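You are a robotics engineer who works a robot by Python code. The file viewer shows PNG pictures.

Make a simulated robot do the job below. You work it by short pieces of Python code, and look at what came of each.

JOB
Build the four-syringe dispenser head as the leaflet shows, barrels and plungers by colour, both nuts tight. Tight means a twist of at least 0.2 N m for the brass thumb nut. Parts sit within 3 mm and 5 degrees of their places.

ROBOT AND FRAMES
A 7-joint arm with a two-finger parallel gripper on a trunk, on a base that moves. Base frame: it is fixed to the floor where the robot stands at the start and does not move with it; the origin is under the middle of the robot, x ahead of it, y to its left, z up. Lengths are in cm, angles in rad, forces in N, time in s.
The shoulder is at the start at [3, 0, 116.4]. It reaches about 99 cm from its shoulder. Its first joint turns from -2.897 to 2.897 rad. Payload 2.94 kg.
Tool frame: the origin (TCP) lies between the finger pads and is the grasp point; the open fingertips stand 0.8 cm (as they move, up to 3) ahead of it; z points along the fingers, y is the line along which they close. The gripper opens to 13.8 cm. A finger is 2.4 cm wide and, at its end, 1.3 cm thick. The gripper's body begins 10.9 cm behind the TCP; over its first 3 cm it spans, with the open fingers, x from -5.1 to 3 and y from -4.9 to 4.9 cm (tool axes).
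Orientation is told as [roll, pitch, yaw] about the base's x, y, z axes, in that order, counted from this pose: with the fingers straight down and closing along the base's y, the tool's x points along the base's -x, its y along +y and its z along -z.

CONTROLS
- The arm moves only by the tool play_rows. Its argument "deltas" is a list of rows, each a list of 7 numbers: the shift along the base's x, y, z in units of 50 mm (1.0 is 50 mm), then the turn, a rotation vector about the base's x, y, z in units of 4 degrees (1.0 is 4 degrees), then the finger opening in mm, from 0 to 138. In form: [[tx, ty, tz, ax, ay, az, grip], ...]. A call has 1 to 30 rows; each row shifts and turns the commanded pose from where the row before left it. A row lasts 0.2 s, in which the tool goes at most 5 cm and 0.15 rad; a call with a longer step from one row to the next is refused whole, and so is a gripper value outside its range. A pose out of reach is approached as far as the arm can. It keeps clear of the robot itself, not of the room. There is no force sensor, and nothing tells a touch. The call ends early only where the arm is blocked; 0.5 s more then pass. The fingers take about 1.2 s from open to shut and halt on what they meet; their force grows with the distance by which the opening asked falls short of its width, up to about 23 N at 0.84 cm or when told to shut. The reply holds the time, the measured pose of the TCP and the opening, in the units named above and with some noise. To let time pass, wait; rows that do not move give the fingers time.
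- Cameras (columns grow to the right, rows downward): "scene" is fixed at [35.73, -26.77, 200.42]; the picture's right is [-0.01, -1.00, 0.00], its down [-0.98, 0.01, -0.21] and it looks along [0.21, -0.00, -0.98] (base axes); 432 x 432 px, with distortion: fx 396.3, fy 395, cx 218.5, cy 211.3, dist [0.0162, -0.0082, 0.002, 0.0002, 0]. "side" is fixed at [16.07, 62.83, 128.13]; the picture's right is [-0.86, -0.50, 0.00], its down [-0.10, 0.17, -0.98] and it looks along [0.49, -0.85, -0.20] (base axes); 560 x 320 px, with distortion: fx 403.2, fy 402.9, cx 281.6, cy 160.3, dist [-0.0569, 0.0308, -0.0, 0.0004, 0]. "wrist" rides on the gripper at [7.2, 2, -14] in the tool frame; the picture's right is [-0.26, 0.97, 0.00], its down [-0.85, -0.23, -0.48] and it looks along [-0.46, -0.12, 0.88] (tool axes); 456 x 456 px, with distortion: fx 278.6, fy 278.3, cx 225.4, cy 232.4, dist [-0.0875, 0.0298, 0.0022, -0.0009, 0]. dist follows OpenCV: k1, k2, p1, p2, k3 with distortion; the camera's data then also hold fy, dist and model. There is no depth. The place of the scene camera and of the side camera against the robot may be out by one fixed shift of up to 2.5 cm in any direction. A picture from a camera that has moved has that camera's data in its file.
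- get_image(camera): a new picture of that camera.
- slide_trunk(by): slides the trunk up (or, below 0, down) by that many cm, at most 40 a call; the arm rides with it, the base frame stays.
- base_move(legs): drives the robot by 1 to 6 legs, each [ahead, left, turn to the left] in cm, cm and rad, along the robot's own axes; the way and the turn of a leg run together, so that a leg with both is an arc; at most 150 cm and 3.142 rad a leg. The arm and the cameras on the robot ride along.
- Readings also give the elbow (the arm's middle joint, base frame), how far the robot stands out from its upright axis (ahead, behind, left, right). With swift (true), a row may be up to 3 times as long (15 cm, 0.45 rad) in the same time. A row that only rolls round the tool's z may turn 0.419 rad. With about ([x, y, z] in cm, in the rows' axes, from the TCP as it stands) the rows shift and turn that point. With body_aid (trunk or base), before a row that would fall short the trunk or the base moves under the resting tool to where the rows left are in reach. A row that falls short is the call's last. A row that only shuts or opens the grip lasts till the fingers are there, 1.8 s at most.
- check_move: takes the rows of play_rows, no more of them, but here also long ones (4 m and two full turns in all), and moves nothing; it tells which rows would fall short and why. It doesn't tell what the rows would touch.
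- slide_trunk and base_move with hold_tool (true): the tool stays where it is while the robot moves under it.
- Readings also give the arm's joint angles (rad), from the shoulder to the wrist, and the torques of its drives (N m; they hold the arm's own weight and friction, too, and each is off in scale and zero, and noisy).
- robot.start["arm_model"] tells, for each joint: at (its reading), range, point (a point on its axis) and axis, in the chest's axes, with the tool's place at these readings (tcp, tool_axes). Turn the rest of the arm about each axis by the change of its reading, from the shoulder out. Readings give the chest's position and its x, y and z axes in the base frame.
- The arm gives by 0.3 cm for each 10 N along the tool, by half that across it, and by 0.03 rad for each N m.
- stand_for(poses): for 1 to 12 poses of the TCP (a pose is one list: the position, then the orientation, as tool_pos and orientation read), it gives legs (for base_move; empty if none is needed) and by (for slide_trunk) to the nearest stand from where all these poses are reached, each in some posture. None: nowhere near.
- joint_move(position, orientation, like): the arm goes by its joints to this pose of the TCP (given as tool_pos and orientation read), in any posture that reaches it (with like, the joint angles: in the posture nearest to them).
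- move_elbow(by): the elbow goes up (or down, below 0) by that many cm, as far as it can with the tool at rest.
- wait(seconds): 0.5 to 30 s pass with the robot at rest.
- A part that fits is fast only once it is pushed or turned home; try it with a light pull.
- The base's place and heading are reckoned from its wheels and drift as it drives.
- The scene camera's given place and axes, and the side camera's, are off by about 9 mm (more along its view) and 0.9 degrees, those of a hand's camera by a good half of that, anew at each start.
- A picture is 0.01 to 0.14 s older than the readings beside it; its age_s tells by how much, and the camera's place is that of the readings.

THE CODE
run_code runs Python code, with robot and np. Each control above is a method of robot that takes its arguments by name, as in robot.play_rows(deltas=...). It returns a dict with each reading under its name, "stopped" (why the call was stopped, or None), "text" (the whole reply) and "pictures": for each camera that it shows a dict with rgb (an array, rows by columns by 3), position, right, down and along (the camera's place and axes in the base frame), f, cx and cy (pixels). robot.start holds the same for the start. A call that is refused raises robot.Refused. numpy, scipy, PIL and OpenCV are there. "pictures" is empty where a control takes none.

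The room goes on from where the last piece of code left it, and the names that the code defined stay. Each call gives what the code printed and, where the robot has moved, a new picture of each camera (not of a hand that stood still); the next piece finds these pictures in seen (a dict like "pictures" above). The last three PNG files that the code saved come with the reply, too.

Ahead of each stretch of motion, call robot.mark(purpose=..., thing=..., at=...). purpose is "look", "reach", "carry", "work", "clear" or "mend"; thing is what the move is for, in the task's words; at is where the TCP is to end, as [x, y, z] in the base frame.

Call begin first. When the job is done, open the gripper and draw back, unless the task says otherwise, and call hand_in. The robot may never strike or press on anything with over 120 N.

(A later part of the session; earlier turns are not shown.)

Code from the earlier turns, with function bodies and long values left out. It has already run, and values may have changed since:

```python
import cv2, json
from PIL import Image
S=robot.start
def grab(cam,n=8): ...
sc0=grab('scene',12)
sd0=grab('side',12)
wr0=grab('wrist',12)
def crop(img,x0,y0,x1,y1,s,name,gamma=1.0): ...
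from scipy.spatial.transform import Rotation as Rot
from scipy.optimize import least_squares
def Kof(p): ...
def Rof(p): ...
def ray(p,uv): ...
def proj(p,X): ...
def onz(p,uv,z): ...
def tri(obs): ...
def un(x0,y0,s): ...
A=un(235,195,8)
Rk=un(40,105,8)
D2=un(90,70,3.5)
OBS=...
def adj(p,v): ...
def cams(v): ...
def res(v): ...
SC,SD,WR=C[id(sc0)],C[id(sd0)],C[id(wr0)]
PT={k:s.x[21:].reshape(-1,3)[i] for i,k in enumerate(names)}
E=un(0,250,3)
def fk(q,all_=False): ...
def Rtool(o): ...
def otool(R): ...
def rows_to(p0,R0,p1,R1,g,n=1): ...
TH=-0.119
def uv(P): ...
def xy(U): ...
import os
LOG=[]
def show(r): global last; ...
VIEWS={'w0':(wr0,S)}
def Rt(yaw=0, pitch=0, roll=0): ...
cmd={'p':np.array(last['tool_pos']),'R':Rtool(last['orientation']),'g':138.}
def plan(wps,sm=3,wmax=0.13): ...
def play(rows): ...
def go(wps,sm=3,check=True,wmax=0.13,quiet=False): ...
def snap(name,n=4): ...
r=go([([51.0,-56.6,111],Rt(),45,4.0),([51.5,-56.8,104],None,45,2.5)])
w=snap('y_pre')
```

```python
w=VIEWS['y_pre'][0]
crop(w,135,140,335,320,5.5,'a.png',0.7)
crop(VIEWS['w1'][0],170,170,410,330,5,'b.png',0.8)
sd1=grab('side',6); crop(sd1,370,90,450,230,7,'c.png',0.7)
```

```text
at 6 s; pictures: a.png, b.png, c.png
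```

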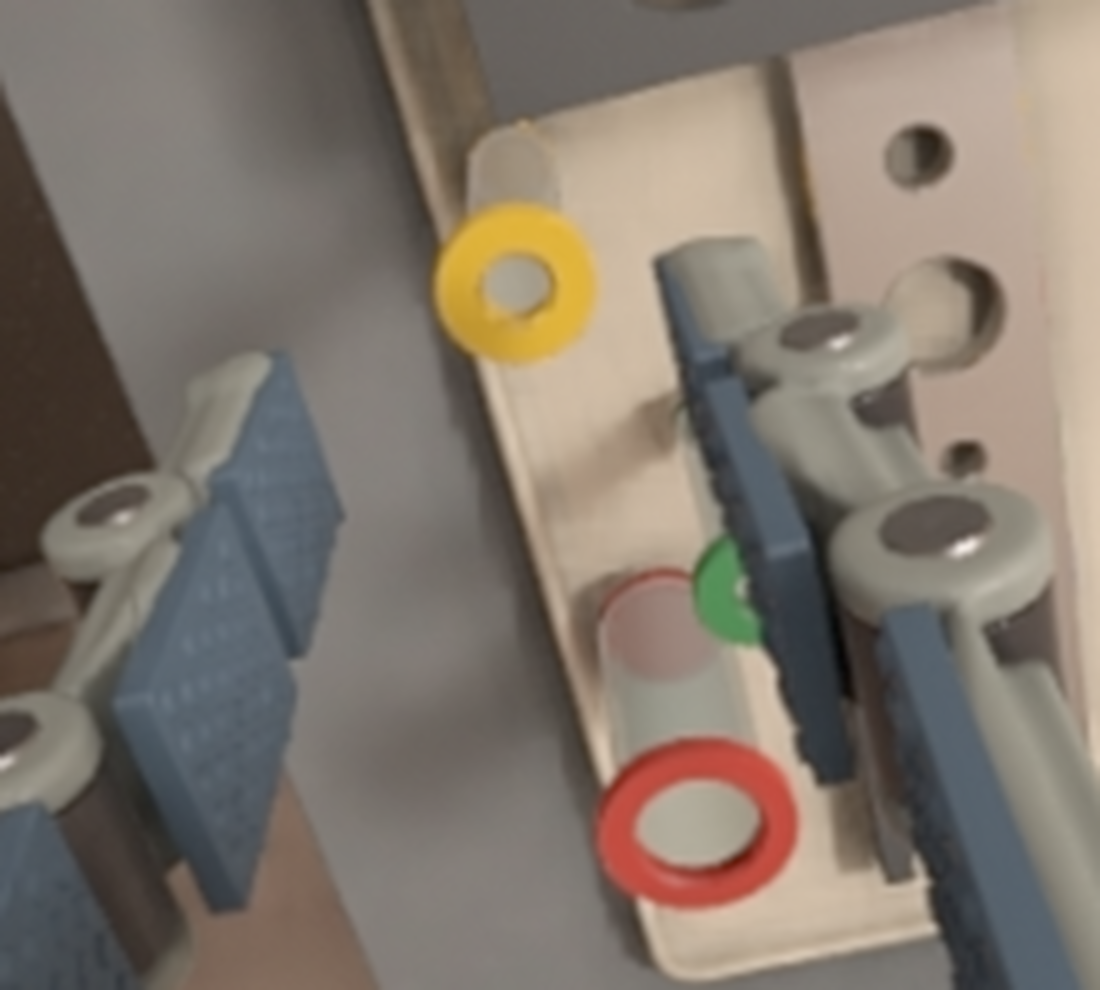

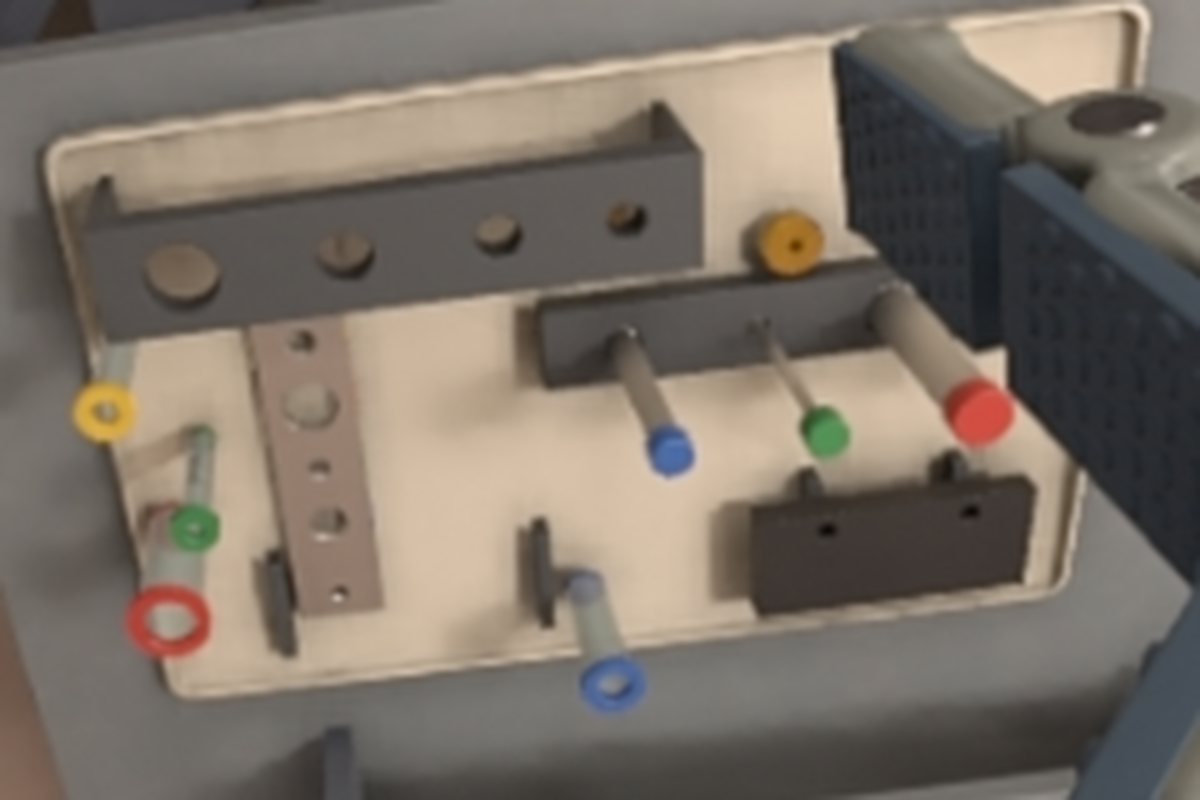

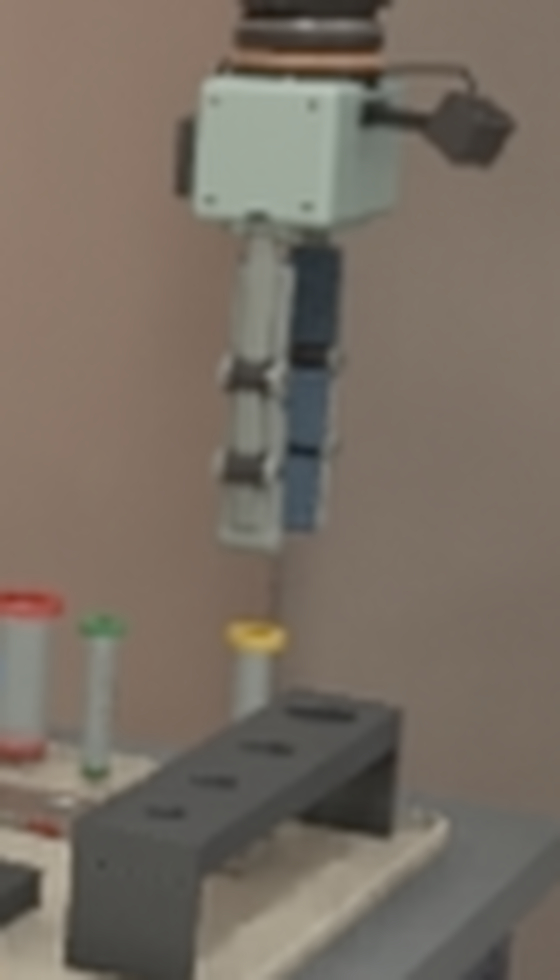

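```python
from scipy.ndimage import map_coordinates, gaussian_filter1d
# nominal mount from readings
Ms=[(Rtool(rr['orientation']).T@(p['position']-rr['tool_pos']),Rof(p)@Rtool(rr['orientation'])) for p,rr in VIEWS.values()]
MP=np.array([7.2,2.0,-14.1]); MR=Rot.from_matrix(np.array([m[1] for m in Ms])).mean().as_matrix()
def toolpose(p):
    R=Rof(p).T@MR; return np.array(p['position'])-R@MP,R
DM=np.zeros(6)
def camtool(d=None):
    d=DM if d is None else d
    q=dict(wr0); q['position']=MP+d[:3]; q['right'],q['down'],q['along']=MR@Rot.from_rotvec(d[3:]).as_matrix().T; return q
def wcam(p,d=None,drift=None):
    t,R=toolpose(p); c=camtool(d); q=dict(p)
    if drift is not None:
        Rz=Rot.from_euler('z',drift[2]).as_matrix(); t=Rz@t+[drift[0],drift[1],0]; R=Rz@R
    q['position']=t+R@c['position']; q['right'],q['down'],q['along']=Rof(c)@R.T; return q
def circ(c,r,n=72,N=(0,0,1),a0=0,a1=360):
    N=np.array(N,float); N/=np.linalg.norm(N); e1=np.array([np.cos(TH),np.sin(TH),0]); e1=e1-N*(e1@N); e1/=np.linalg.norm(e1); e2=np.cross(N,e1)
    a=np.radians(np.linspace(a0,a1,n,endpoint=False)); return np.array(c)+r*(np.outer(np.cos(a),e1)+np.outer(np.sin(a),e2))
def fitc(cam,c,r,arcs=((0,360),),win=2.0,fixr=False,N=(0,0,1),its=3,chan=None,sign=0):
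    """edge fit of a circle in its plane; returns centre, radius, rms px, edge pts"""
    img=cam['f32']; c=np.array(c,float); N=np.array(N,float); N/=np.linalg.norm(N)
    e1=np.array([np.cos(TH),np.sin(TH),0]); e1=e1-N*(e1@N); e1/=np.linalg.norm(e1); e2=np.cross(N,e1)
    def pts(c,r): return np.vstack([circ(c,r,max(4,int((b-a)/5)),N,a,b) for a,b in arcs])
    def ring(c,r,da): return np.vstack([circ(c,r,max(4,int((b-a)/5)),N,a+da,b+da) for a,b in arcs])
    for it in range(its):
        P0=proj(cam,pts(c,r)); T=proj(cam,ring(c,r,1))-proj(cam,ring(c,r,-1)); nrm=np.stack([T[:,1],-T[:,0]],1); nrm/=np.linalg.norm(nrm,axis=1)[:,None]
        nrm*=np.sign(np.sum(nrm*(P0-proj(cam,c)),1))[:,None]
        ww=win if it==0 else min(win,1.2); ss=np.arange(-ww-1,ww+1.01,0.1)
        XY=P0[:,None]+ss[None,:,None]*nrm[:,None]
        prof=np.stack([map_coordinates(img[...,k],[XY[...,1],XY[...,0]],order=3,mode='nearest') for k in range(3)],-1)
        g=gaussian_filter1d(prof,4,axis=1,order=1)
        g=np.linalg.norm(g,axis=-1) if chan is None else (g@np.array(chan,float))*(sign if sign else 1)
        g[:,:10]=-1e9; g[:,-10:]=-1e9; k=g.argmax(1); ok=(k>10)&(k<len(ss)-11)
        E_=P0+ss[k][:,None]*nrm
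        def f(v):
            rr=r if fixr else v[2]
            return np.sum((proj(cam,pts(c+v[0]*e1+v[1]*e2,rr))-E_)*nrm,1)[ok]
        s=least_squares(f,[0,0,r],loss='soft_l1',f_scale=0.2); c=c+s.x[0]*e1+s.x[1]*e2; r=r if fixr else s.x[2]
    return c,r,float(np.median(np.abs(s.fun))),E_[ok]
def overlay(cam,curves,box,s,name,gamma=0.8,pts=()):
    x0,y0,x1,y1=box; c=cv2.resize(np.asarray(cam['f32'][y0:y1,x0:x1]),None,fx=s,fy=s,interpolation=cv2.INTER_CUBIC)
    c=np.ascontiguousarray((255*(np.clip(c,0,255)/255)**gamma).astype(np.uint8))
    cols=[(0,255,0),(255,0,255),(0,255,255),(255,255,0),(255,80,0),(255,255,255)]
    for i,C3 in enumerate(curves):
        for q in (proj(cam,C3)-[x0,y0]+.5)*s-.5:
            if np.all(np.abs(q)<5000): cv2.circle(c,(int(round(q[0])),int(round(q[1]))),1,cols[i%6],-1)
    for q in pts: cv2.drawMarker(c,tuple(int(round(a)) for a in (np.array(q)-[x0,y0]+.5)*s-.5),(255,0,0),0,8)
    Image.fromarray(c).save(name)
def refine(cam,uv0,z,r,**k):
    c,r,e,E_=fitc(cam,onz(cam,uv0,z),r,**k); return proj(cam,c)[0],r,e,c
Y=un(135,140,5.5); W1=un(170,170,5); Yf=un(0,0,2.4)
wy=wcam(VIEWS['y_pre'][0]); w1=wcam(VIEWS['w1'][0])
O2={}
for k,u_,z,r_,arcs in [('bar_yellow',Y(517,284),96.7,0.55,((-70,70),)),('bar_yellow',Y(517,284),96.6,1.27,((0,360),)),('bar_red',Y(698,822),96.6,1.8,((0,360),)),('h4',Yf(621,293),94.4,1.43,((0,360),)),('h3',Yf(810,245),94.4,1.05,((0,360),)),('h2',Yf(989,202),94.4,0.85,((0,360),)),('cp_y',Y(920,156),89.6,0.6,((0,360),))]:
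    o=refine(wy,u_,z,r_,arcs=arcs); print(k,np.round(u_,2),o[0],round(o[1],3),round(o[2],2),uv(o[3])); O2[k]=o[0]
crop(VIEWS['w1'][0],90,225,140,275,14,'a.png',0.7)
crop(VIEWS['w1'][0],325,165,375,225,14,'b.png',0.7)
```

```text
bar_yellow [228.59 191.23] [229.58  190.394] 0.544 0.42 [ 51.702 -56.736  96.7  ]
bar_yellow [228.59 191.23] [228.413 191.789] 1.218 0.3 [ 51.829 -56.867  96.6  ]
bar_red [261.5  289.05] [260.998 289.812] 1.941 0.43 [ 62.592 -56.382  96.6  ]
h4 [258.46 121.79] [256.846 121.761] 1.388 0.2 [ 47.403 -53.295  94.4  ]
h3 [337.21 101.79] [337.55 102.14] 1.123 0.19 [ 47.517 -46.75   94.4  ]
h2 [411.79  83.88] [411.553  83.797] 0.938 0.2 [ 47.541 -40.867  94.4  ]
cp_y [301.86 167.95] [301.462 168.105] 0.65 0.15 [ 53.753 -49.428  89.6  ]
at 6 s; pictures: a.png, b.png
```

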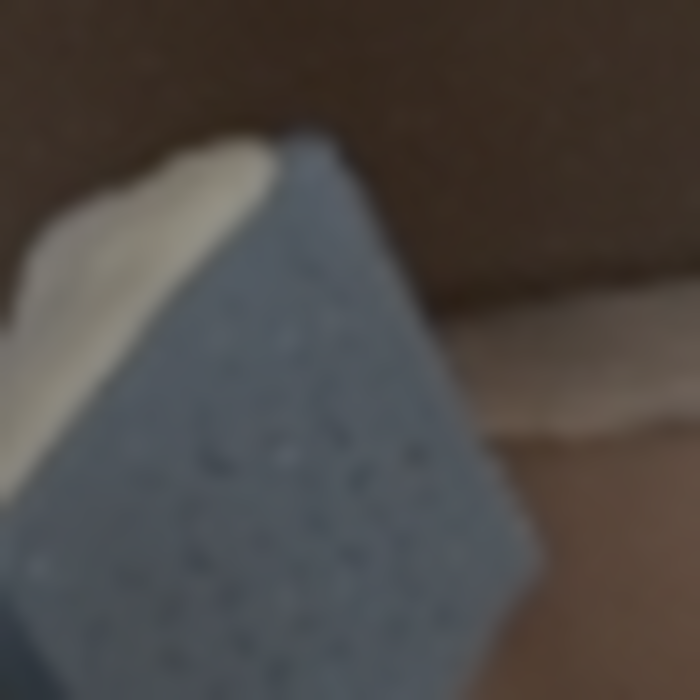

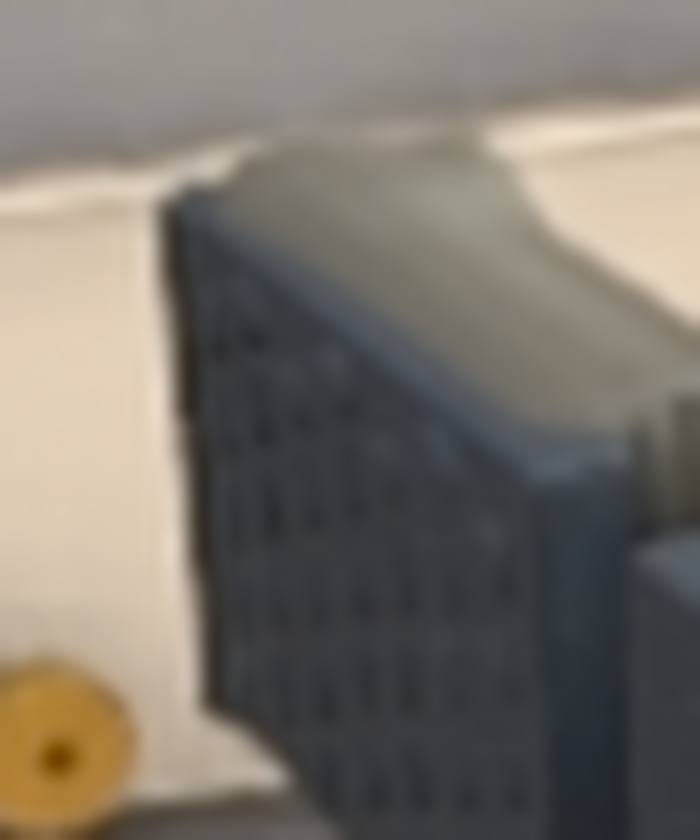

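```python
key={id(sc0):'sc',id(sd0):'sd',id(wr0):'w0'}
OB={k:[(key[id(p)],u_) for p,u_ in o] for k,o in OBS.items()}
for k,u_ in dict(bar_yellow=W1(105,411),bar_green=W1(194,528),bar_red=W1(169,621),bar_blue=W1(613,684),pl_blue=W1(672,455),pl_green=W1(828,435),pl_red=W1(981,413),nut1=W1(796,245),h1=W1(626,218),h2=W1(498,234),h3=W1(345,253),h4=W1(182,274),pp_h1=W1(970,511),pp_h2=W1(827,529),cp_end=W1(339,594),cp_b=W1(328,523),cp_g=W1(320,468),cp_r=W1(311,405)).items(): OB[k].append(('w1',u_))
for k,u_ in dict(bar_yellow=(228.5,191.6),bar_red=(261.2,289.6),bar_blue=Yf(1067,716),h4=Yf(621,293),h3=O2['h3'],h2=O2['h2'],cp_g=Y(963,457)).items(): OB[k].append(('y_pre',u_))
OB['cp_y']=[('sc',A(713,543)),('w1',W1(301,341)),('y_pre',O2['cp_y'])]
OB['tcorner']=[('sc',E(1148,217)),('y_pre',Yf(249,183))]
Fa=un(90,225,14); Fb=un(325,165,14)
FING=[(13.8,1,-1,Fa(322,125)),(13.8,-1,-1,Fa(548,563)),(13.8,1,1,Fb(160,198)),(13.8,-1,1,Fb(207,708)),
      (4.52,1,-1,Y(283,349)),(4.52,-1,-1,Y(345,516)),(4.52,1,1,Y(654,261))]
LEVEL=[['h1','h2','h3','h4'],['r_y','r_r','r_g','r_b'],['pl_yellow','pl_red','pl_green','pl_blue'],['stud1','stud2'],['pp_h1','pp_h2'],['cp_end','cp_b','cp_g','cp_r','cp_y'],['bar_red','bar_green','bar_yellow','bar_blue']]
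EPOCH={'w0':0}   # views taken at another stand
SIG={'sc':0.3,'sd':0.35}
def bundle(verbose=True):
    global DM,SC,SD,PT,EXT,DR
    names=list(OB); ws=sorted({f[0] for f in FING if f[0]<13}); eps=sorted(set(EPOCH.values()))
    nb=22+len(ws)+3*len(eps)
    def cams(v):
        C={'sc':adj(sc0,v[0:6]+np.r_[v[18:21],0,0,0]),'sd':adj(sd0,v[6:12]+np.r_[v[18:21],0,0,0])}
        for k in {vk for o in OB.values() for vk,_ in o}-{'sc','sd'}:
            dr=None
            if k in EPOCH: i=22+len(ws)+3*eps.index(EPOCH[k]); dr=v[i:i+3]
            C[k]=wcam(VIEWS[k][0],v[12:18],dr)
        return C
    def res(v,lab=None):
        C=cams(v); X=v[nb:].reshape(-1,3); r=[]
        for vk,c in C.items():
            idx=[(i,u_) for i,k in enumerate(names) for kk,u_ in OB[k] if kk==vk]
            e=proj(c,X[[i for i,_ in idx]])-np.array([u_ for _,u_ in idx]); r+=list(e.ravel()/SIG.get(vk,0.35))
            if lab is not None: lab+=[(vk,names[i],ee) for (i,_),ee in zip(idx,e)]
        ct=camtool(v[12:18])
        for w_,sx,sy,u_ in FING:
            ext=0.8 if w_>13 else v[22+ws.index(w_)]
            e=proj(ct,[sx*v[21],sy*w_/2,ext])[0]-u_; r+=list(e/0.7)
            if lab is not None: lab.append(('fing',(w_,sx,sy),e))
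        r+=list(v[0:3]/0.7)+list(v[3:6]/0.010)+list(v[6:9]/0.7)+list(v[9:12]/0.010)+list(v[12:15]/0.35)+list(v[15:18]/0.006)+list(v[18:21]/1.2)+[(v[21]-1.2)/0.03]
        for j in range(len(eps)): i=22+len(ws)+3*j; r+=list(v[i:i+3]/[0.5,0.5,0.008])
        for grp in LEVEL:
            z=np.array([X[names.index(k),2] for k in grp if k in names]); r+=list((z-z.mean())/0.04)
        return np.array(r)
    C0={'sc':SC,'sd':SD}
    X0=[PT[k] if k in PT else tri([(C0[vk] if vk in C0 else wcam(VIEWS[vk][0]),u_) for vk,u_ in OB[k]])[0] for k in names]
    v0=np.zeros(nb); v0[21]=1.2; v0[22:22+len(ws)]=2.8; v0[12:18]=DM
    s=least_squares(res,np.r_[v0,np.ravel(X0)],loss='soft_l1',f_scale=2,x_scale='jac')
    v=s.x; C=cams(v); SC,SD=C['sc'],C['sd']; DM=v[12:18].copy(); PT={k:v[nb:].reshape(-1,3)[i] for i,k in enumerate(names)}
    EXT=dict(zip(ws,v[22:22+len(ws)])); DR={e:v[22+len(ws)+3*j:25+len(ws)+3*j] for j,e in enumerate(eps)}
    cov=np.sqrt(np.diag(np.linalg.inv(s.jac.T@s.jac)))
    if verbose:
        print('DM',DM.round(4),'+-',cov[12:18].round(4),'hw',v[21].round(3),'ext',EXT,'drift',DR,'rms',np.sqrt(np.mean(s.fun**2)).round(2))
        lab=[]; res(v,lab); print([(a,b,e.round(1).tolist()) for a,b,e in lab if np.abs(e).max()>0.7])
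        for i,k in enumerate(names): print(k,uv(PT[k]),cov[nb:].reshape(-1,3)[i].round(2))
bundle()
t,R=toolpose(VIEWS['y_pre'][0]); print('tool',uv(t),otool(R),'cmd',uv(cmd['p']))
```

```text
DM [-0.028  0.085 -0.26  -0.001  0.009  0.   ] +- [0.035 0.028 0.05  0.002 0.001 0.002] hw 1.19 ext {4.52: np.float64(2.8608493214187707)} drift {0: array([-0.146,  0.248,  0.001])} rms 0.49
[('fing', (13.8, 1, -1), [0.1, 0.8])]
bar_red [ 62.699 -56.271  96.325] [0.08 0.04 0.11]
bar_green [ 57.983 -54.269  96.316] [0.08 0.06 0.11]
bar_yellow [ 51.789 -56.785  96.337] [0.05 0.04 0.11]
bar_blue [ 69.315 -37.283  96.305] [0.11 0.08 0.11]
pl_yellow [ 55.465 -16.906  98.864] [0.14 0.1  0.12]
pl_red [ 55.48  -22.979  98.876] [0.12 0.09 0.12]
pl_green [ 55.453 -28.955  98.856] [0.11 0.07 0.12]
pl_blue [ 55.452 -35.024  98.852] [0.09 0.07 0.12]
nut1 [ 51.825 -27.363  89.758] [0.11 0.08 0.15]
h1 [ 47.41  -35.455  94.113] [0.08 0.07 0.11]
h2 [ 47.399 -40.472  94.131] [0.06 0.06 0.1 ]
h3 [ 47.384 -46.481  94.134] [0.05 0.05 0.1 ]
h4 [ 47.322 -52.997  94.125] [0.04 0.04 0.1 ]
pp_h1 [ 66.383 -19.101  91.168] [0.14 0.1  0.15]
pp_h2 [ 66.29  -25.943  91.168] [0.13 0.09 0.15]
cp_end [ 68.112 -49.191  89.184] [0.11 0.08 0.14]
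cp_b [ 63.812 -49.193  89.178] [0.11 0.07 0.14]
cp_g [ 60.49  -49.186  89.185] [0.09 0.05 0.14]
cp_r [ 57.151 -49.13   89.177] [0.09 0.07 0.14]
r_y [75.681 20.141 97.655] [0.27 0.24 0.21]
r_r [75.659 16.739 97.665] [0.26 0.23 0.21]
r_g [75.672 13.376 97.661] [0.25 0.22 0.21]
r_b [75.681 10.218 97.655] [0.25 0.21 0.21]
stud1 [75.693 24.248 98.103] [0.28 0.25 0.22]
stud2 [75.713  5.895 98.096] [0.23 0.19 0.21]
rod1 [ 79.189  18.427 104.556] [0.28 0.23 0.22]
cp_y [ 53.722 -49.176  89.174] [0.07 0.05 0.14]
tcorner [ 39.82  -66.06   88.396] [0.14 0.28 0.78]
tool [ 51.385 -57.003 104.002] [-0.002 -0.002 -0.118] cmd [ 51.5 -56.8 104. ]
at 6 s; pictures: none, as the robot has not moved
```

```python
def sync(p):
    t,R=toolpose(p); cmd['p']=t; cmd['R']=R
def W_(name): return wcam(VIEWS[name][0])
def where(name):
    t,R=toolpose(VIEWS[name][0]); o=otool(Rot.from_euler('z',-TH).as_matrix()@R); print(name,'tool',uv(t),'rpy(table)',o.round(4),'cmd',uv(cmd['p'])); return t,R
sync(VIEWS['y_pre'][0])
robot.mark(purpose='reach',thing='yellow barrel',at=xy([51.79,-56.79,98.75]).tolist())
r=go([([51.79,-56.79,101.5],Rt(),38,1.5),([51.79,-56.79,98.75],None,36,1.2)],sm=2)
snap('y_at'); t,R=where('y_at'); c=W_('y_at')
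cc,rr,e,E_=fitc(c,PT['bar_yellow'],1.22,arcs=((-80,60),(120,240))); print(uv(cc),rr,e,'in tool',R.T@(cc-t))
overlay(c,[circ(cc,rr)],(160,150,300,290),7,'a.png')
```

```text
t 7.9 uvz [ 51.884 -56.58   98.65 ] ori [-0.001, -0.002, -0.117] w 3.68 stopped None
  q [1.065, 0.969, 0.08, 1.14, -0.077, 1.035, -0.864] 
  tau [-0.03, -21.92, 0.24, -6.91, 0.02, -0.02, 0.02] chest [8.64, -8.22, 123.15] base [8.89, -8.12, -0.004]
  rows 6 meas-cmd [ 0.094  0.21  -0.1  ] [-0.001 -0.002  0.002]
y_at tool [ 51.88  -56.632  98.772] rpy(table) [-0.001 -0.003  0.004] cmd [ 51.79 -56.79  98.75]
[ 51.828 -56.714  96.337] 1.2324124593330863 0.09674131687531883 in tool [ 0.059 -0.079  2.434]
at 8 s; pictures: scene, wrist, side, a.png
```

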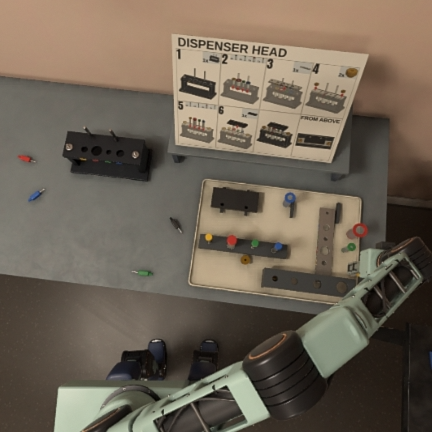

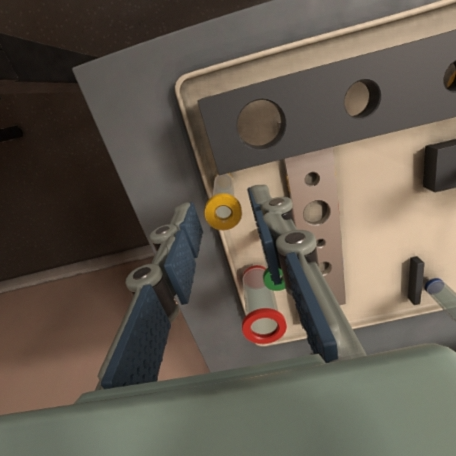

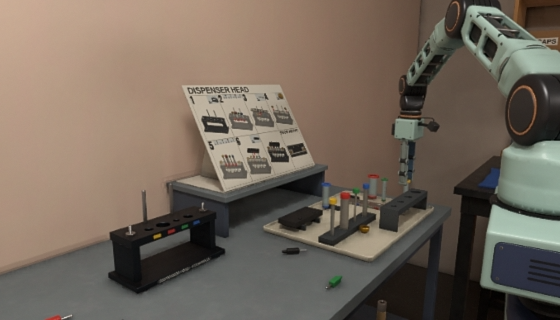

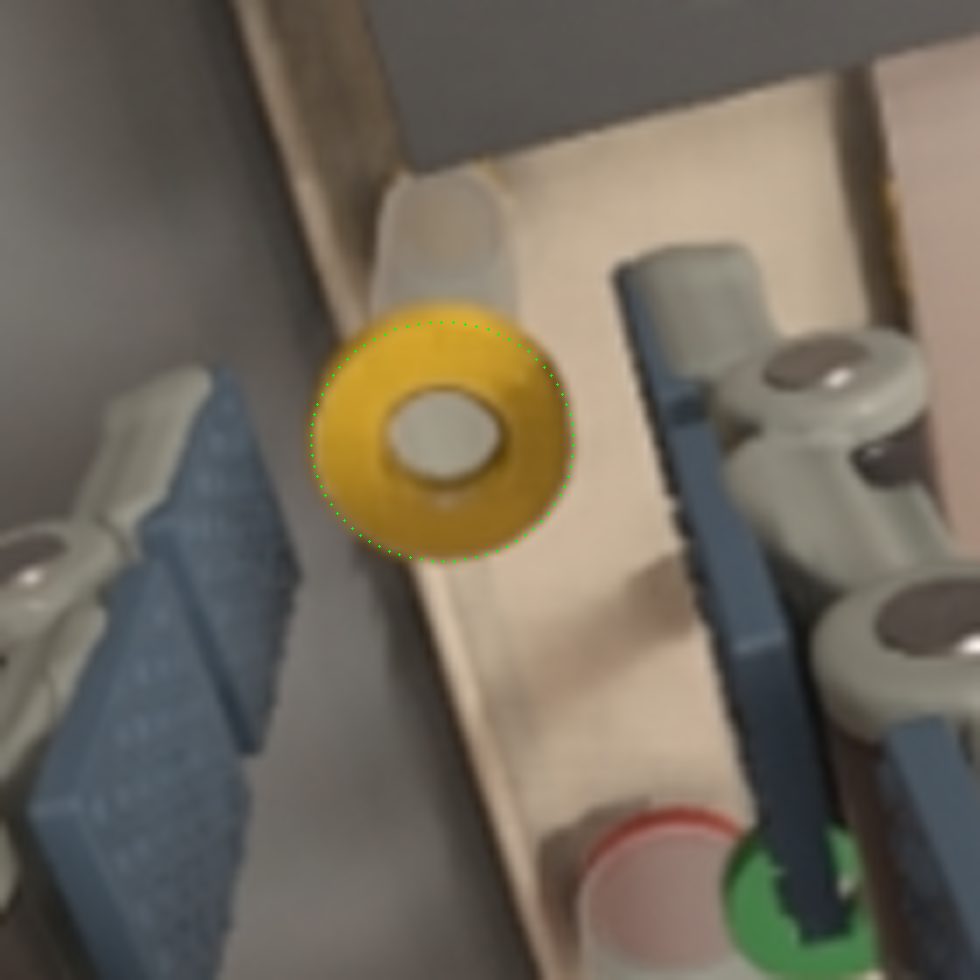

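```python
cmd['p']=xy([51.905,-56.587,98.75])   # aim as it really stands
cmd['R']=Rt(0.002,-0.002,-0.001)
robot.mark(purpose='reach',thing='yellow barrel',at=xy([51.86,-56.69,98.75]).tolist())
r=go([([51.86,-56.69,98.75],None,28,1),(None,None,24,1),(None,None,18,1),(None,None,18,1)],sm=1)
snap('y_grip'); t,R=where('y_grip'); c=W_('y_grip')
crop(c,160,150,300,290,7,'a.png',0.8)
```

```text
t 9.1 uvz [ 51.702 -56.824  98.76 ] ori [-0.001, -0.002, -0.119] w 2.43 stopped None
  q [1.066, 0.969, 0.08, 1.138, -0.077, 1.035, -0.866] 
  tau [0.11, -21.76, 0.01, -7.33, 0.05, 0.08, 0.01] chest [8.64, -8.22, 123.14] base [8.89, -8.12, -0.004]
  rows 4 meas-cmd [-0.158 -0.134  0.01 ] [-0.     0.    -0.002]
y_grip tool [ 51.88  -56.735  98.763] rpy(table) [-0.001 -0.004  0.003] cmd [ 51.86 -56.69  98.75]
at 9 s; pictures: scene, wrist, side, a.png
```

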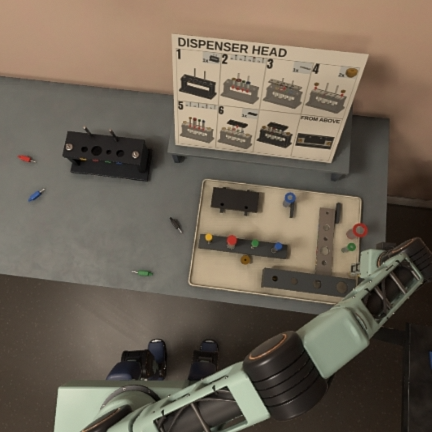

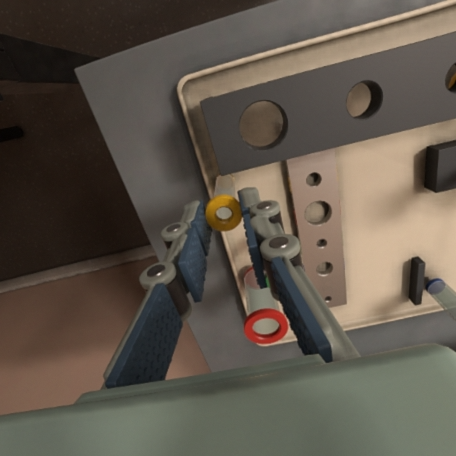

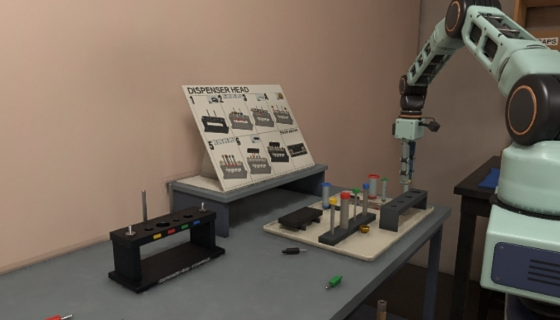

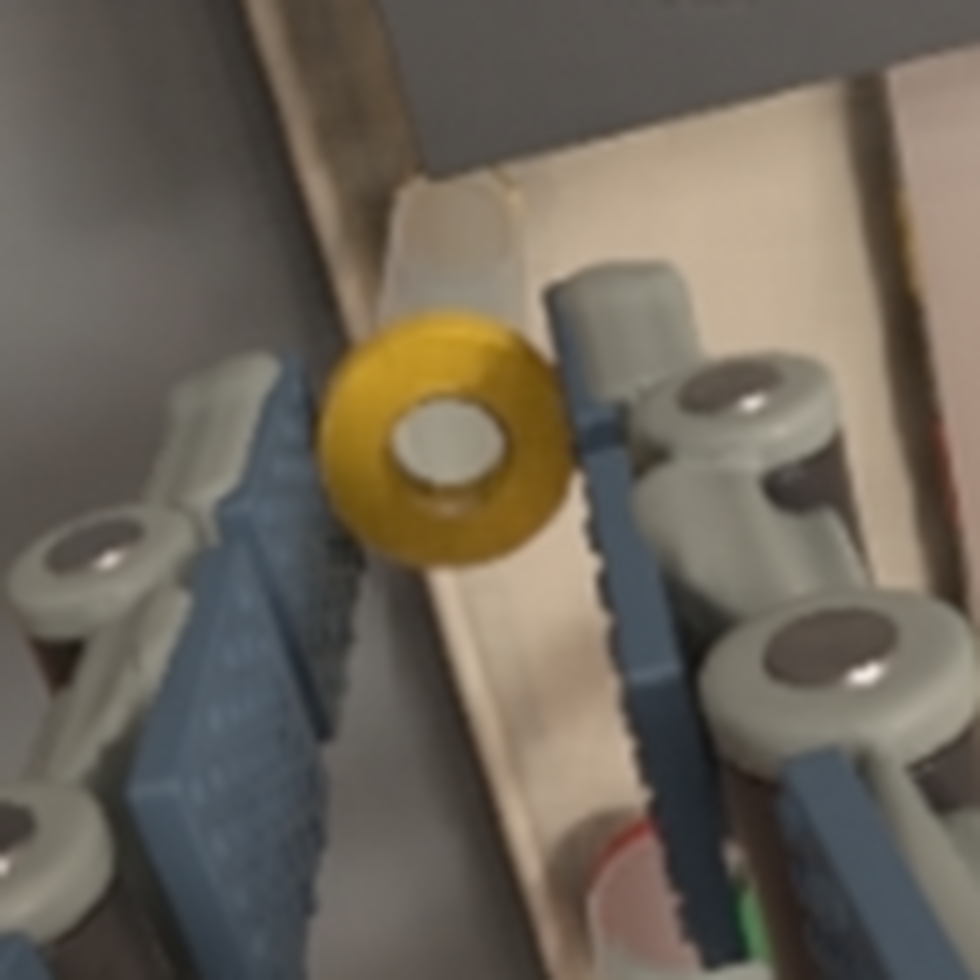

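```python
robot.mark(purpose='carry',thing='yellow barrel',at=xy([75.2,16.5,111]).tolist())
r=go([([51.9,-56.7,101],None,None,1.2),([52.0,-56.5,108],None,None,2.5),([54,-50,112],None,None,3.5),([73.5,9,112],Rt(),None,4.0),([75.2,16.0,111],None,None,2.5)])
snap('y_r1'); t,R=where('y_r1'); c=W_('y_r1')
crop(c,110,100,360,300,4.5,'a.png',0.6)
```

```text
t 15.4 uvz [ 75.085  15.715 111.08 ] ori [0.002, 0.006, -0.118] w 2.43 stopped None
  q [-0.143, 0.974, 0.223, 0.777, -0.182, 1.41, 0.417] 
  tau [0.19, -22.78, 1.38, -8.15, 0.15, -0.02, -0.04] chest [8.65, -8.23, 123.15] base [8.89, -8.12, -0.004]
  rows 29 meas-cmd [-0.115 -0.285  0.08 ] [0.003 0.006 0.001]
y_r1 tool [ 75.226  15.78  111.093] rpy(table) [0.004 0.005 0.002] cmd [ 75.2  16.  111. ]
at 15 s; pictures: scene, wrist, side, a.png
```

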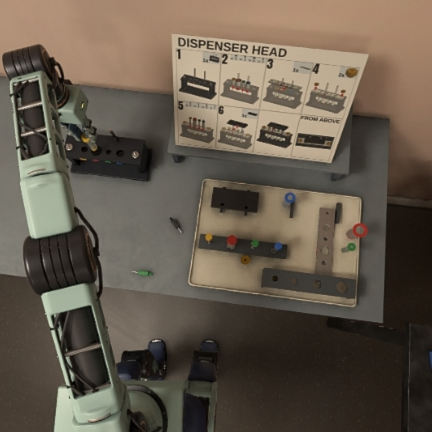

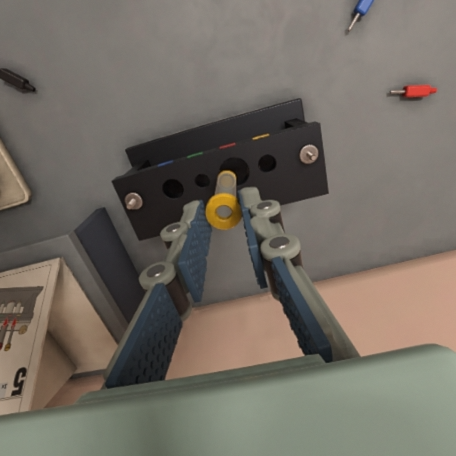

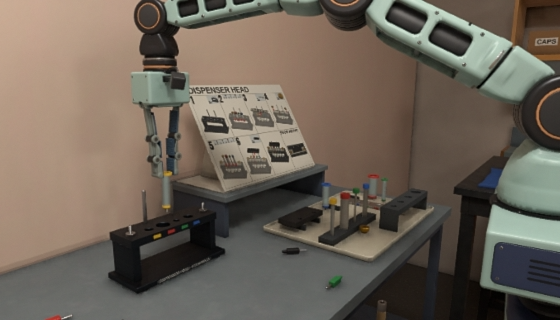

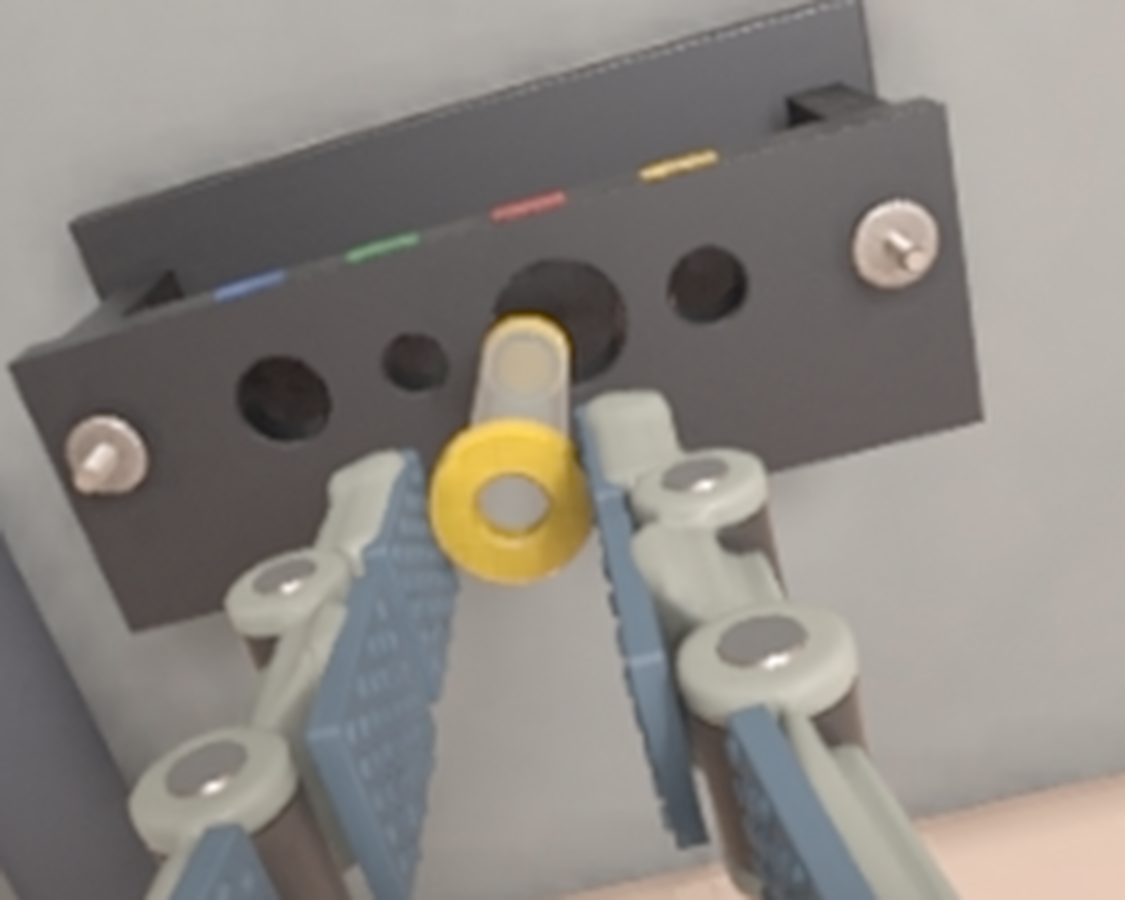

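```python
c=W_('y_r1'); Q=un(110,100,4.5)
RAD={}
cur=[]
for k,u_,z,r_,arcs in [('r_y',Q(708,284),97.66,0.85,((0,360),)),('r_r',Q(561,319),97.66,1.4,((20,230),)),('r_g',Q(415,362),97.66,0.7,((0,360),)),('r_b',Q(283,398),97.66,1.02,((0,360),)),('stud1',Q(895,245),98.1,0.9,((-90,90),(90,130),(240,270))),('stud2',Q(106,456),98.1,0.9,((20,280),))]:
    o=refine(c,u_,z,r_,arcs=arcs); print(k,np.round(u_,2),o[0],round(o[1],3),round(o[2],2),uv(o[3])); OB[k].append(('y_r1',o[0])); RAD[k]=o[1]; cur.append(circ(o[3],o[1]))
OB['rk_fl']=[('sc',Rk(181,405)),('y_r1',Q(945,104)),('sd',D2(148,603))]
OB['rk_bl']=[('sc',Rk(222,210)),('y_r1',Q(983,419)),('sd',D2(69,569))]
OB['rk_br']=[('sc',Rk(833,280)),('y_r1',Q(132,632))]
OB['rk_fr']=[('sc',Rk(800,478)),('y_r1',Q(9,365)),('sd',D2(442,497))]
LEVEL[1]+=['rk_fl','rk_bl','rk_br','rk_fr']
FING+=[(2.43,1,-1,un(160,150,7)(297,353)),(2.43,1,1,un(160,150,7)(543,293))]
bundle()
c=W_('y_r1')
overlay(c,cur,(110,120,340,240),5,'a.png',0.6)
sd2=grab('side',8); crop(sd2,135,150,215,250,10,'b.png',0.7)
crop(sd0,310,165,420,225,10,'c.png',0.7)
```

```text
r_y [266.94 162.72] [266.776 163.035] 0.892 0.1 [75.592 20.083 97.66 ]
r_r [234.28 170.5 ] [233.947 171.82 ] 1.53 0.1 [75.618 16.669 97.66 ]
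r_g [201.83 180.06] [201.766 180.156] 0.73 0.2 [75.599 13.251 97.66 ]
r_b [172.5  188.06] [172.575 188.4  ] 1.078 0.21 [75.639 10.038 97.66 ]
stud1 [308.5  154.06] [308.577 153.929] 0.907 0.1 [75.622 24.219 98.1  ]
stud2 [133.17 200.94] [133.218 200.68 ] 0.932 0.1 [75.674  5.664 98.1  ]
DM [-0.015  0.082 -0.262 -0.002  0.009  0.001] +- [0.032 0.024 0.05  0.001 0.001 0.001] hw 1.189 ext {2.43: np.float64(2.74537807037826), 4.52: np.float64(2.868699777771385)} drift {0: array([-0.115,  0.258,  0.001])} rms 0.55
[('sd', 'rk_fl', [-1.0, -0.7]), ('fing', (13.8, 1, -1), [0.2, 0.9])]
bar_red [ 62.683 -56.273  96.356] [0.07 0.04 0.09]
bar_green [ 57.972 -54.27   96.348] [0.07 0.06 0.09]
bar_yellow [ 51.779 -56.781  96.367] [0.05 0.03 0.09]
bar_blue [ 69.297 -37.304  96.345] [0.08 0.05 0.08]
pl_yellow [ 55.422 -16.953  98.972] [0.07 0.07 0.08]
pl_red [ 55.438 -23.018  98.981] [0.07 0.06 0.08]
pl_green [ 55.41  -28.983  98.958] [0.07 0.06 0.08]
pl_blue [ 55.409 -35.041  98.95 ] [0.07 0.05 0.08]
nut1 [ 51.806 -27.382  89.858] [0.07 0.06 0.11]
h1 [ 47.403 -35.466  94.161] [0.06 0.06 0.09]
h2 [ 47.399 -40.484  94.171] [0.04 0.05 0.08]
h3 [ 47.382 -46.485  94.172] [0.04 0.04 0.08]
h4 [ 47.318 -52.994  94.162] [0.04 0.04 0.09]
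pp_h1 [ 66.344 -19.137  91.287] [0.07 0.07 0.09]
pp_h2 [ 66.248 -25.967  91.283] [0.08 0.06 0.09]
cp_end [ 68.114 -49.192  89.218] [0.1  0.07 0.12]
cp_b [ 63.814 -49.193  89.211] [0.09 0.07 0.11]
cp_g [ 60.487 -49.188  89.217] [0.08 0.04 0.11]
cp_r [ 57.153 -49.128  89.21 ] [0.08 0.07 0.12]
r_y [75.535 20.069 97.931] [0.05 0.04 0.1 ]
r_r [75.547 16.681 97.936] [0.05 0.04 0.1 ]
r_g [75.537 13.304 97.931] [0.05 0.04 0.1 ]
r_b [75.57  10.127 97.924] [0.05 0.05 0.1 ]
stud1 [75.546 24.154 98.432] [0.05 0.04 0.11]
stud2 [75.585  5.818 98.416] [0.05 0.06 0.1 ]
rod1 [ 79.041  18.344 104.875] [0.09 0.07 0.12]
cp_y [ 53.719 -49.177  89.207] [0.06 0.04 0.11]
tcorner [ 39.852 -65.964  88.624] [0.13 0.26 0.7 ]
rk_fl [72.984 25.696 97.892] [0.05 0.04 0.1 ]
rk_bl [80.246 25.729 97.906] [0.06 0.04 0.1 ]
rk_br [80.32   4.284 97.922] [0.06 0.06 0.1 ]
rk_fr [73.056  4.263 97.9  ] [0.05 0.06 0.1 ]
at 15 s; pictures: a.png, b.png, c.png
```

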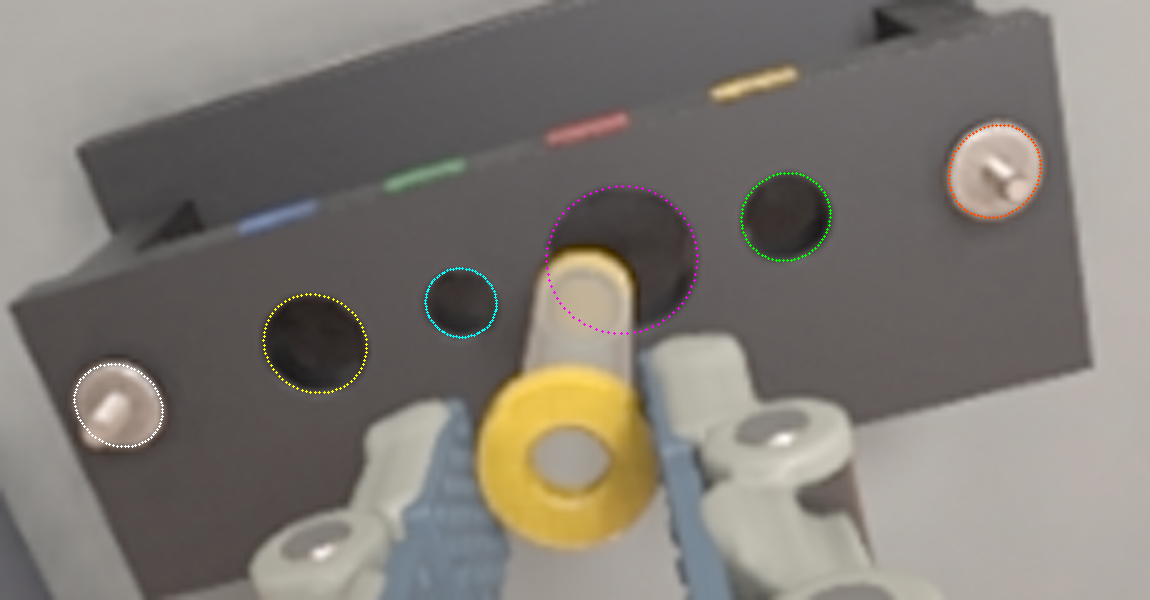

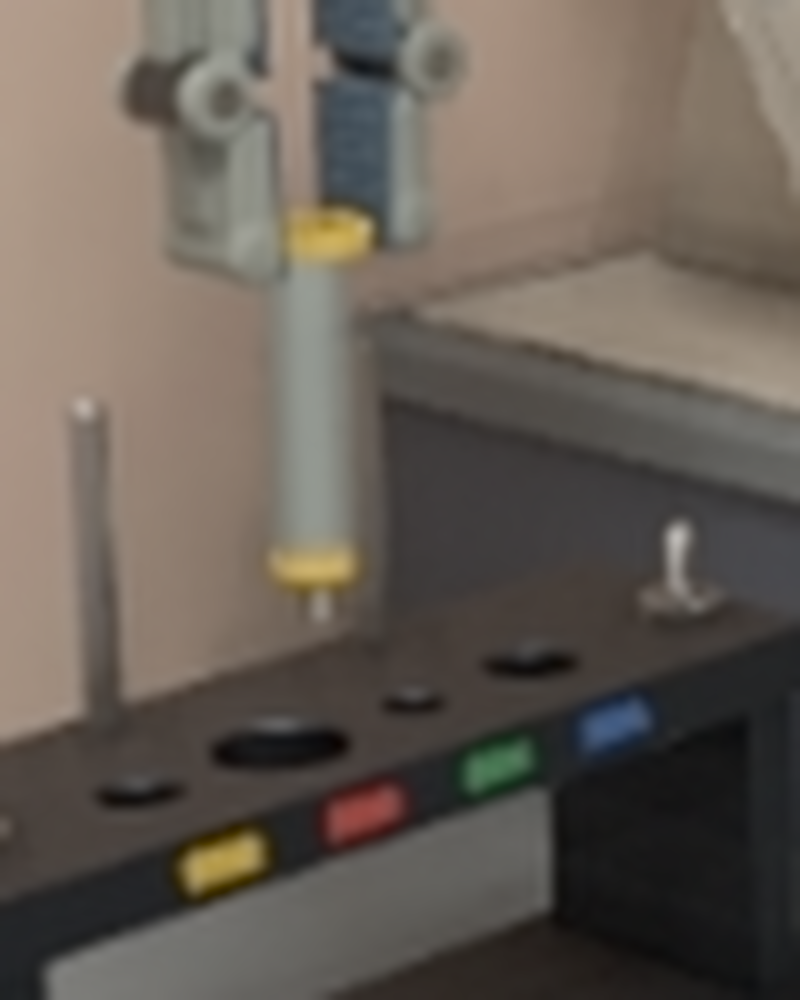

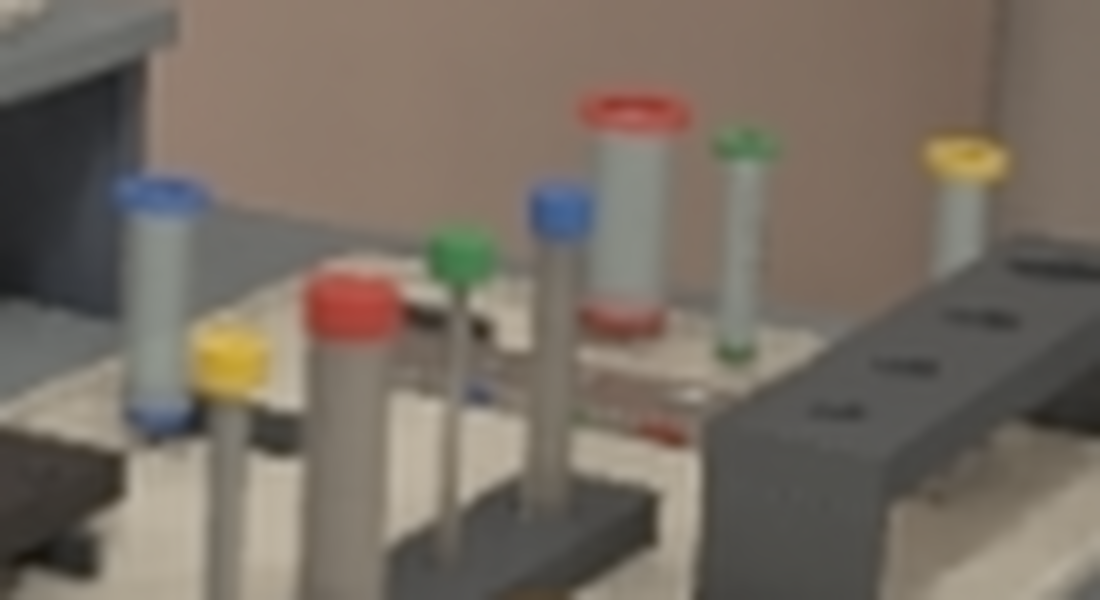

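```python
Sb=un(135,150,10)
t,R=toolpose(VIEWS['y_r1'][0]); c=W_('y_r1')
cf,rf,e,_=fitc(c,t+R@[0.05,0,2.4],1.22,arcs=((-60,60),(290,300)),fixr=True); print('flange',R.T@(cf-t),e)
for zt in (9.0,9.4,9.8):
    cb,rb,e,E_=fitc(c,onz(c,Q(526,356),t[2]-zt),0.8,arcs=((95,265),)); print(zt,'bottom in tool',R.T@(cb-t),rb,e,uv(cb),'side crop',(proj(SD,cb)[0]-[135,150]+.5)*10-.5)
print('flange side',(proj(SD,cf)[0]-[135,150]+.5)*10-.5)
print('nozzle',[(zt,(proj(SD,t+R@[0.05,0,zt])[0]-[135,150]+.5)*10-.5) for zt in (10,10.4,10.8)])
print([(k,((proj(SD,PT[k])[0]-[135,150]+.5)*10-.5).round()) for k in ('r_y','r_r','r_g','r_b','stud2','rod1')])
cb,rb,e,E_=fitc(c,onz(c,Q(526,356),t[2]-9.4),0.8,arcs=((95,265),))
overlay(c,[circ(cb,rb),circ(cf,rf)],(190,155,265,240),12,'a.png',0.7,pts=E_)
```

```text
flange [ 0.116 -0.02   2.4  ] 0.11214727965492488
9.0 bottom in tool [0.264 0.237 9.003] 0.8342579051151651 0.08864251355440043 [ 74.913  16.053 102.093] side crop [316.337 550.229]
9.4 bottom in tool [0.146 0.206 9.402] 0.8485095433425709 0.0869600839541643 [ 75.028  16.024 101.693] side crop [315.008 567.782]
9.8 bottom in tool [0.028 0.174 9.801] 0.8623313939365507 0.08242776796098338 [ 75.144  15.994 101.293] side crop [313.737 585.233]
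flange side [304.45  227.148]
nozzle [(10, array([321.978, 592.765])), (10.4, array([323.06 , 611.639])), (10.8, array([324.143, 630.474]))]
[('r_y', array([142., 795.])), ('r_r', array([283., 747.])), ('r_g', array([416., 703.])), ('r_b', array([533., 664.])), ('stud2', array([681., 593.])), ('rod1', array([ 88., 407.]))]
at 15 s; pictures: a.png
```

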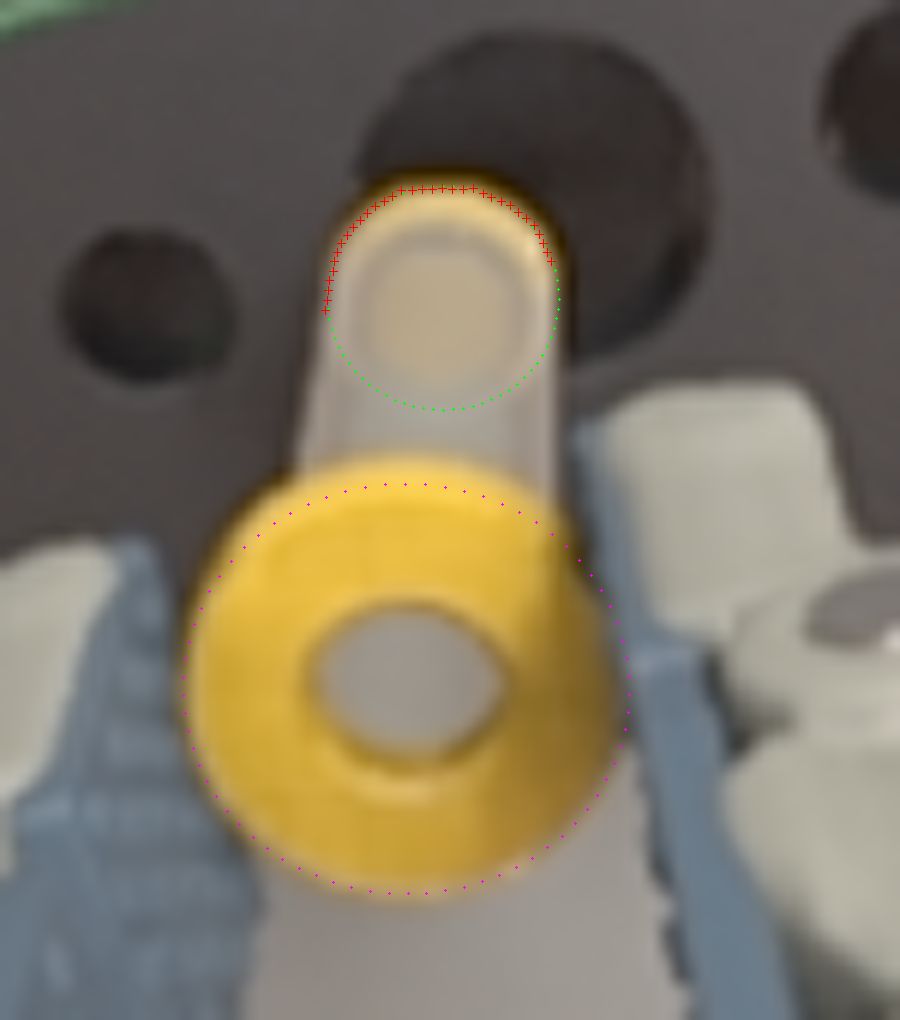

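```python
def upright(top,bot,R0):
    a=np.array(bot)-top; a/=np.linalg.norm(a); aw=R0@a; ax=np.cross(aw,[0,0,-1.]); 
    return Rot.from_rotvec(ax/np.linalg.norm(ax)*np.arcsin(np.linalg.norm(ax))).as_matrix()@R0
def held_barrel(name,top0,rf,rb,L=7.15,bot0=None,draw=True,win=2.5):
    t,R=toolpose(VIEWS[name][0]); c=W_(name)
    cf,_,e1,Ef=fitc(c,t+R@top0,rf,arcs=((-60,60),(290,300)),fixr=True)
    top=R.T@(cf-t); b0=np.array(bot0 if bot0 is not None else top+[0,0,L]); b0[2]=top[2]+L
    cb,rb_,e2,Eb=fitc(c,t+R@b0,rb,arcs=((95,265),),win=win); bot=R.T@(cb-t)
    print(name,'top',top,round(e1,2),'bot',bot,'r',round(rb_,3),round(e2,2),'bot world',uv(cb),'top world',uv(cf))
    return top,bot,cf,cb,rb_,Eb
HOLE={k:PT['r_'+k].copy() for k in 'yrgb'}
top=np.array([0.116,-0.02,2.4]); bot=np.array([0.10,0.195,9.55])
Rv=upright(top,bot,Rt())
tgt=HOLE['y']+[0,0,1.4]-Rv@bot
robot.mark(purpose='carry',thing='yellow barrel',at=(tgt-[0,0,7.5]).tolist())
r=go([(uv(tgt)+[0,0,1.0],Rv,None,1.5),(uv(tgt),None,None,0.5)],sm=2)
snap('y_r2'); where('y_r2')
top,bot,cf,cb,rb,Eb=held_barrel('y_r2',top,1.22,0.85,bot0=bot)
c=W_('y_r2'); cur=[circ(cb,rb),circ(HOLE['y'],0.883)]
for k,r_,arcs in (('r_r',1.5,((0,360),)),('r_g',0.72,((0,360),)),('r_b',1.07,((0,360),)),('stud1',0.9,((-90,130),(240,270)))):
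    cc,rr,e,_=fitc(c,PT[k],r_,arcs=arcs); print(k,uv(cc-PT[k]),round(rr,3),round(e,2)); cur.append(circ(cc,rr))
print('err',uv(cb-HOLE['y']))
overlay(c,cur,(110,130,300,240),6,'a.png',0.6)
```

```text
t 17.0 uvz [ 75.504  20.046 108.85 ] ori [-0.025, 0.008, -0.124] w 2.43 stopped None
  q [-0.239, 1.114, 0.201, 0.565, -0.202, 1.491, 0.475] 
  tau [0.53, -23.7, 0.59, -8.31, 0.0, 0.12, -0.1] chest [8.65, -8.21, 123.15] base [8.89, -8.12, -0.004]
  rows 6 meas-cmd [-0.152 -0.115 -0.032] [ 0.006  0.005 -0.005]
y_r2 tool [ 75.564  20.242 108.862] rpy(table) [-0.027  0.005 -0.006] cmd [ 75.657  20.161 108.882]
y_r2 top [ 0.1   -0.033  2.4  ] 0.15 bot [0.105 0.189 9.55 ] r 0.854 0.1 bot world [75.408 20.17  99.31 ] top world [ 75.451  20.144 106.464]
r_r [-0.159  0.16   0.   ] 1.495 0.22
r_g [-0.115  0.153  0.   ] 0.704 0.25
r_b [-0.136  0.133  0.   ] 1.043 0.15
stud1 [-0.163  0.126  0.   ] 0.895 0.05
err [-0.128  0.102  1.379]
at 17 s; pictures: scene, wrist, side, a.png
```

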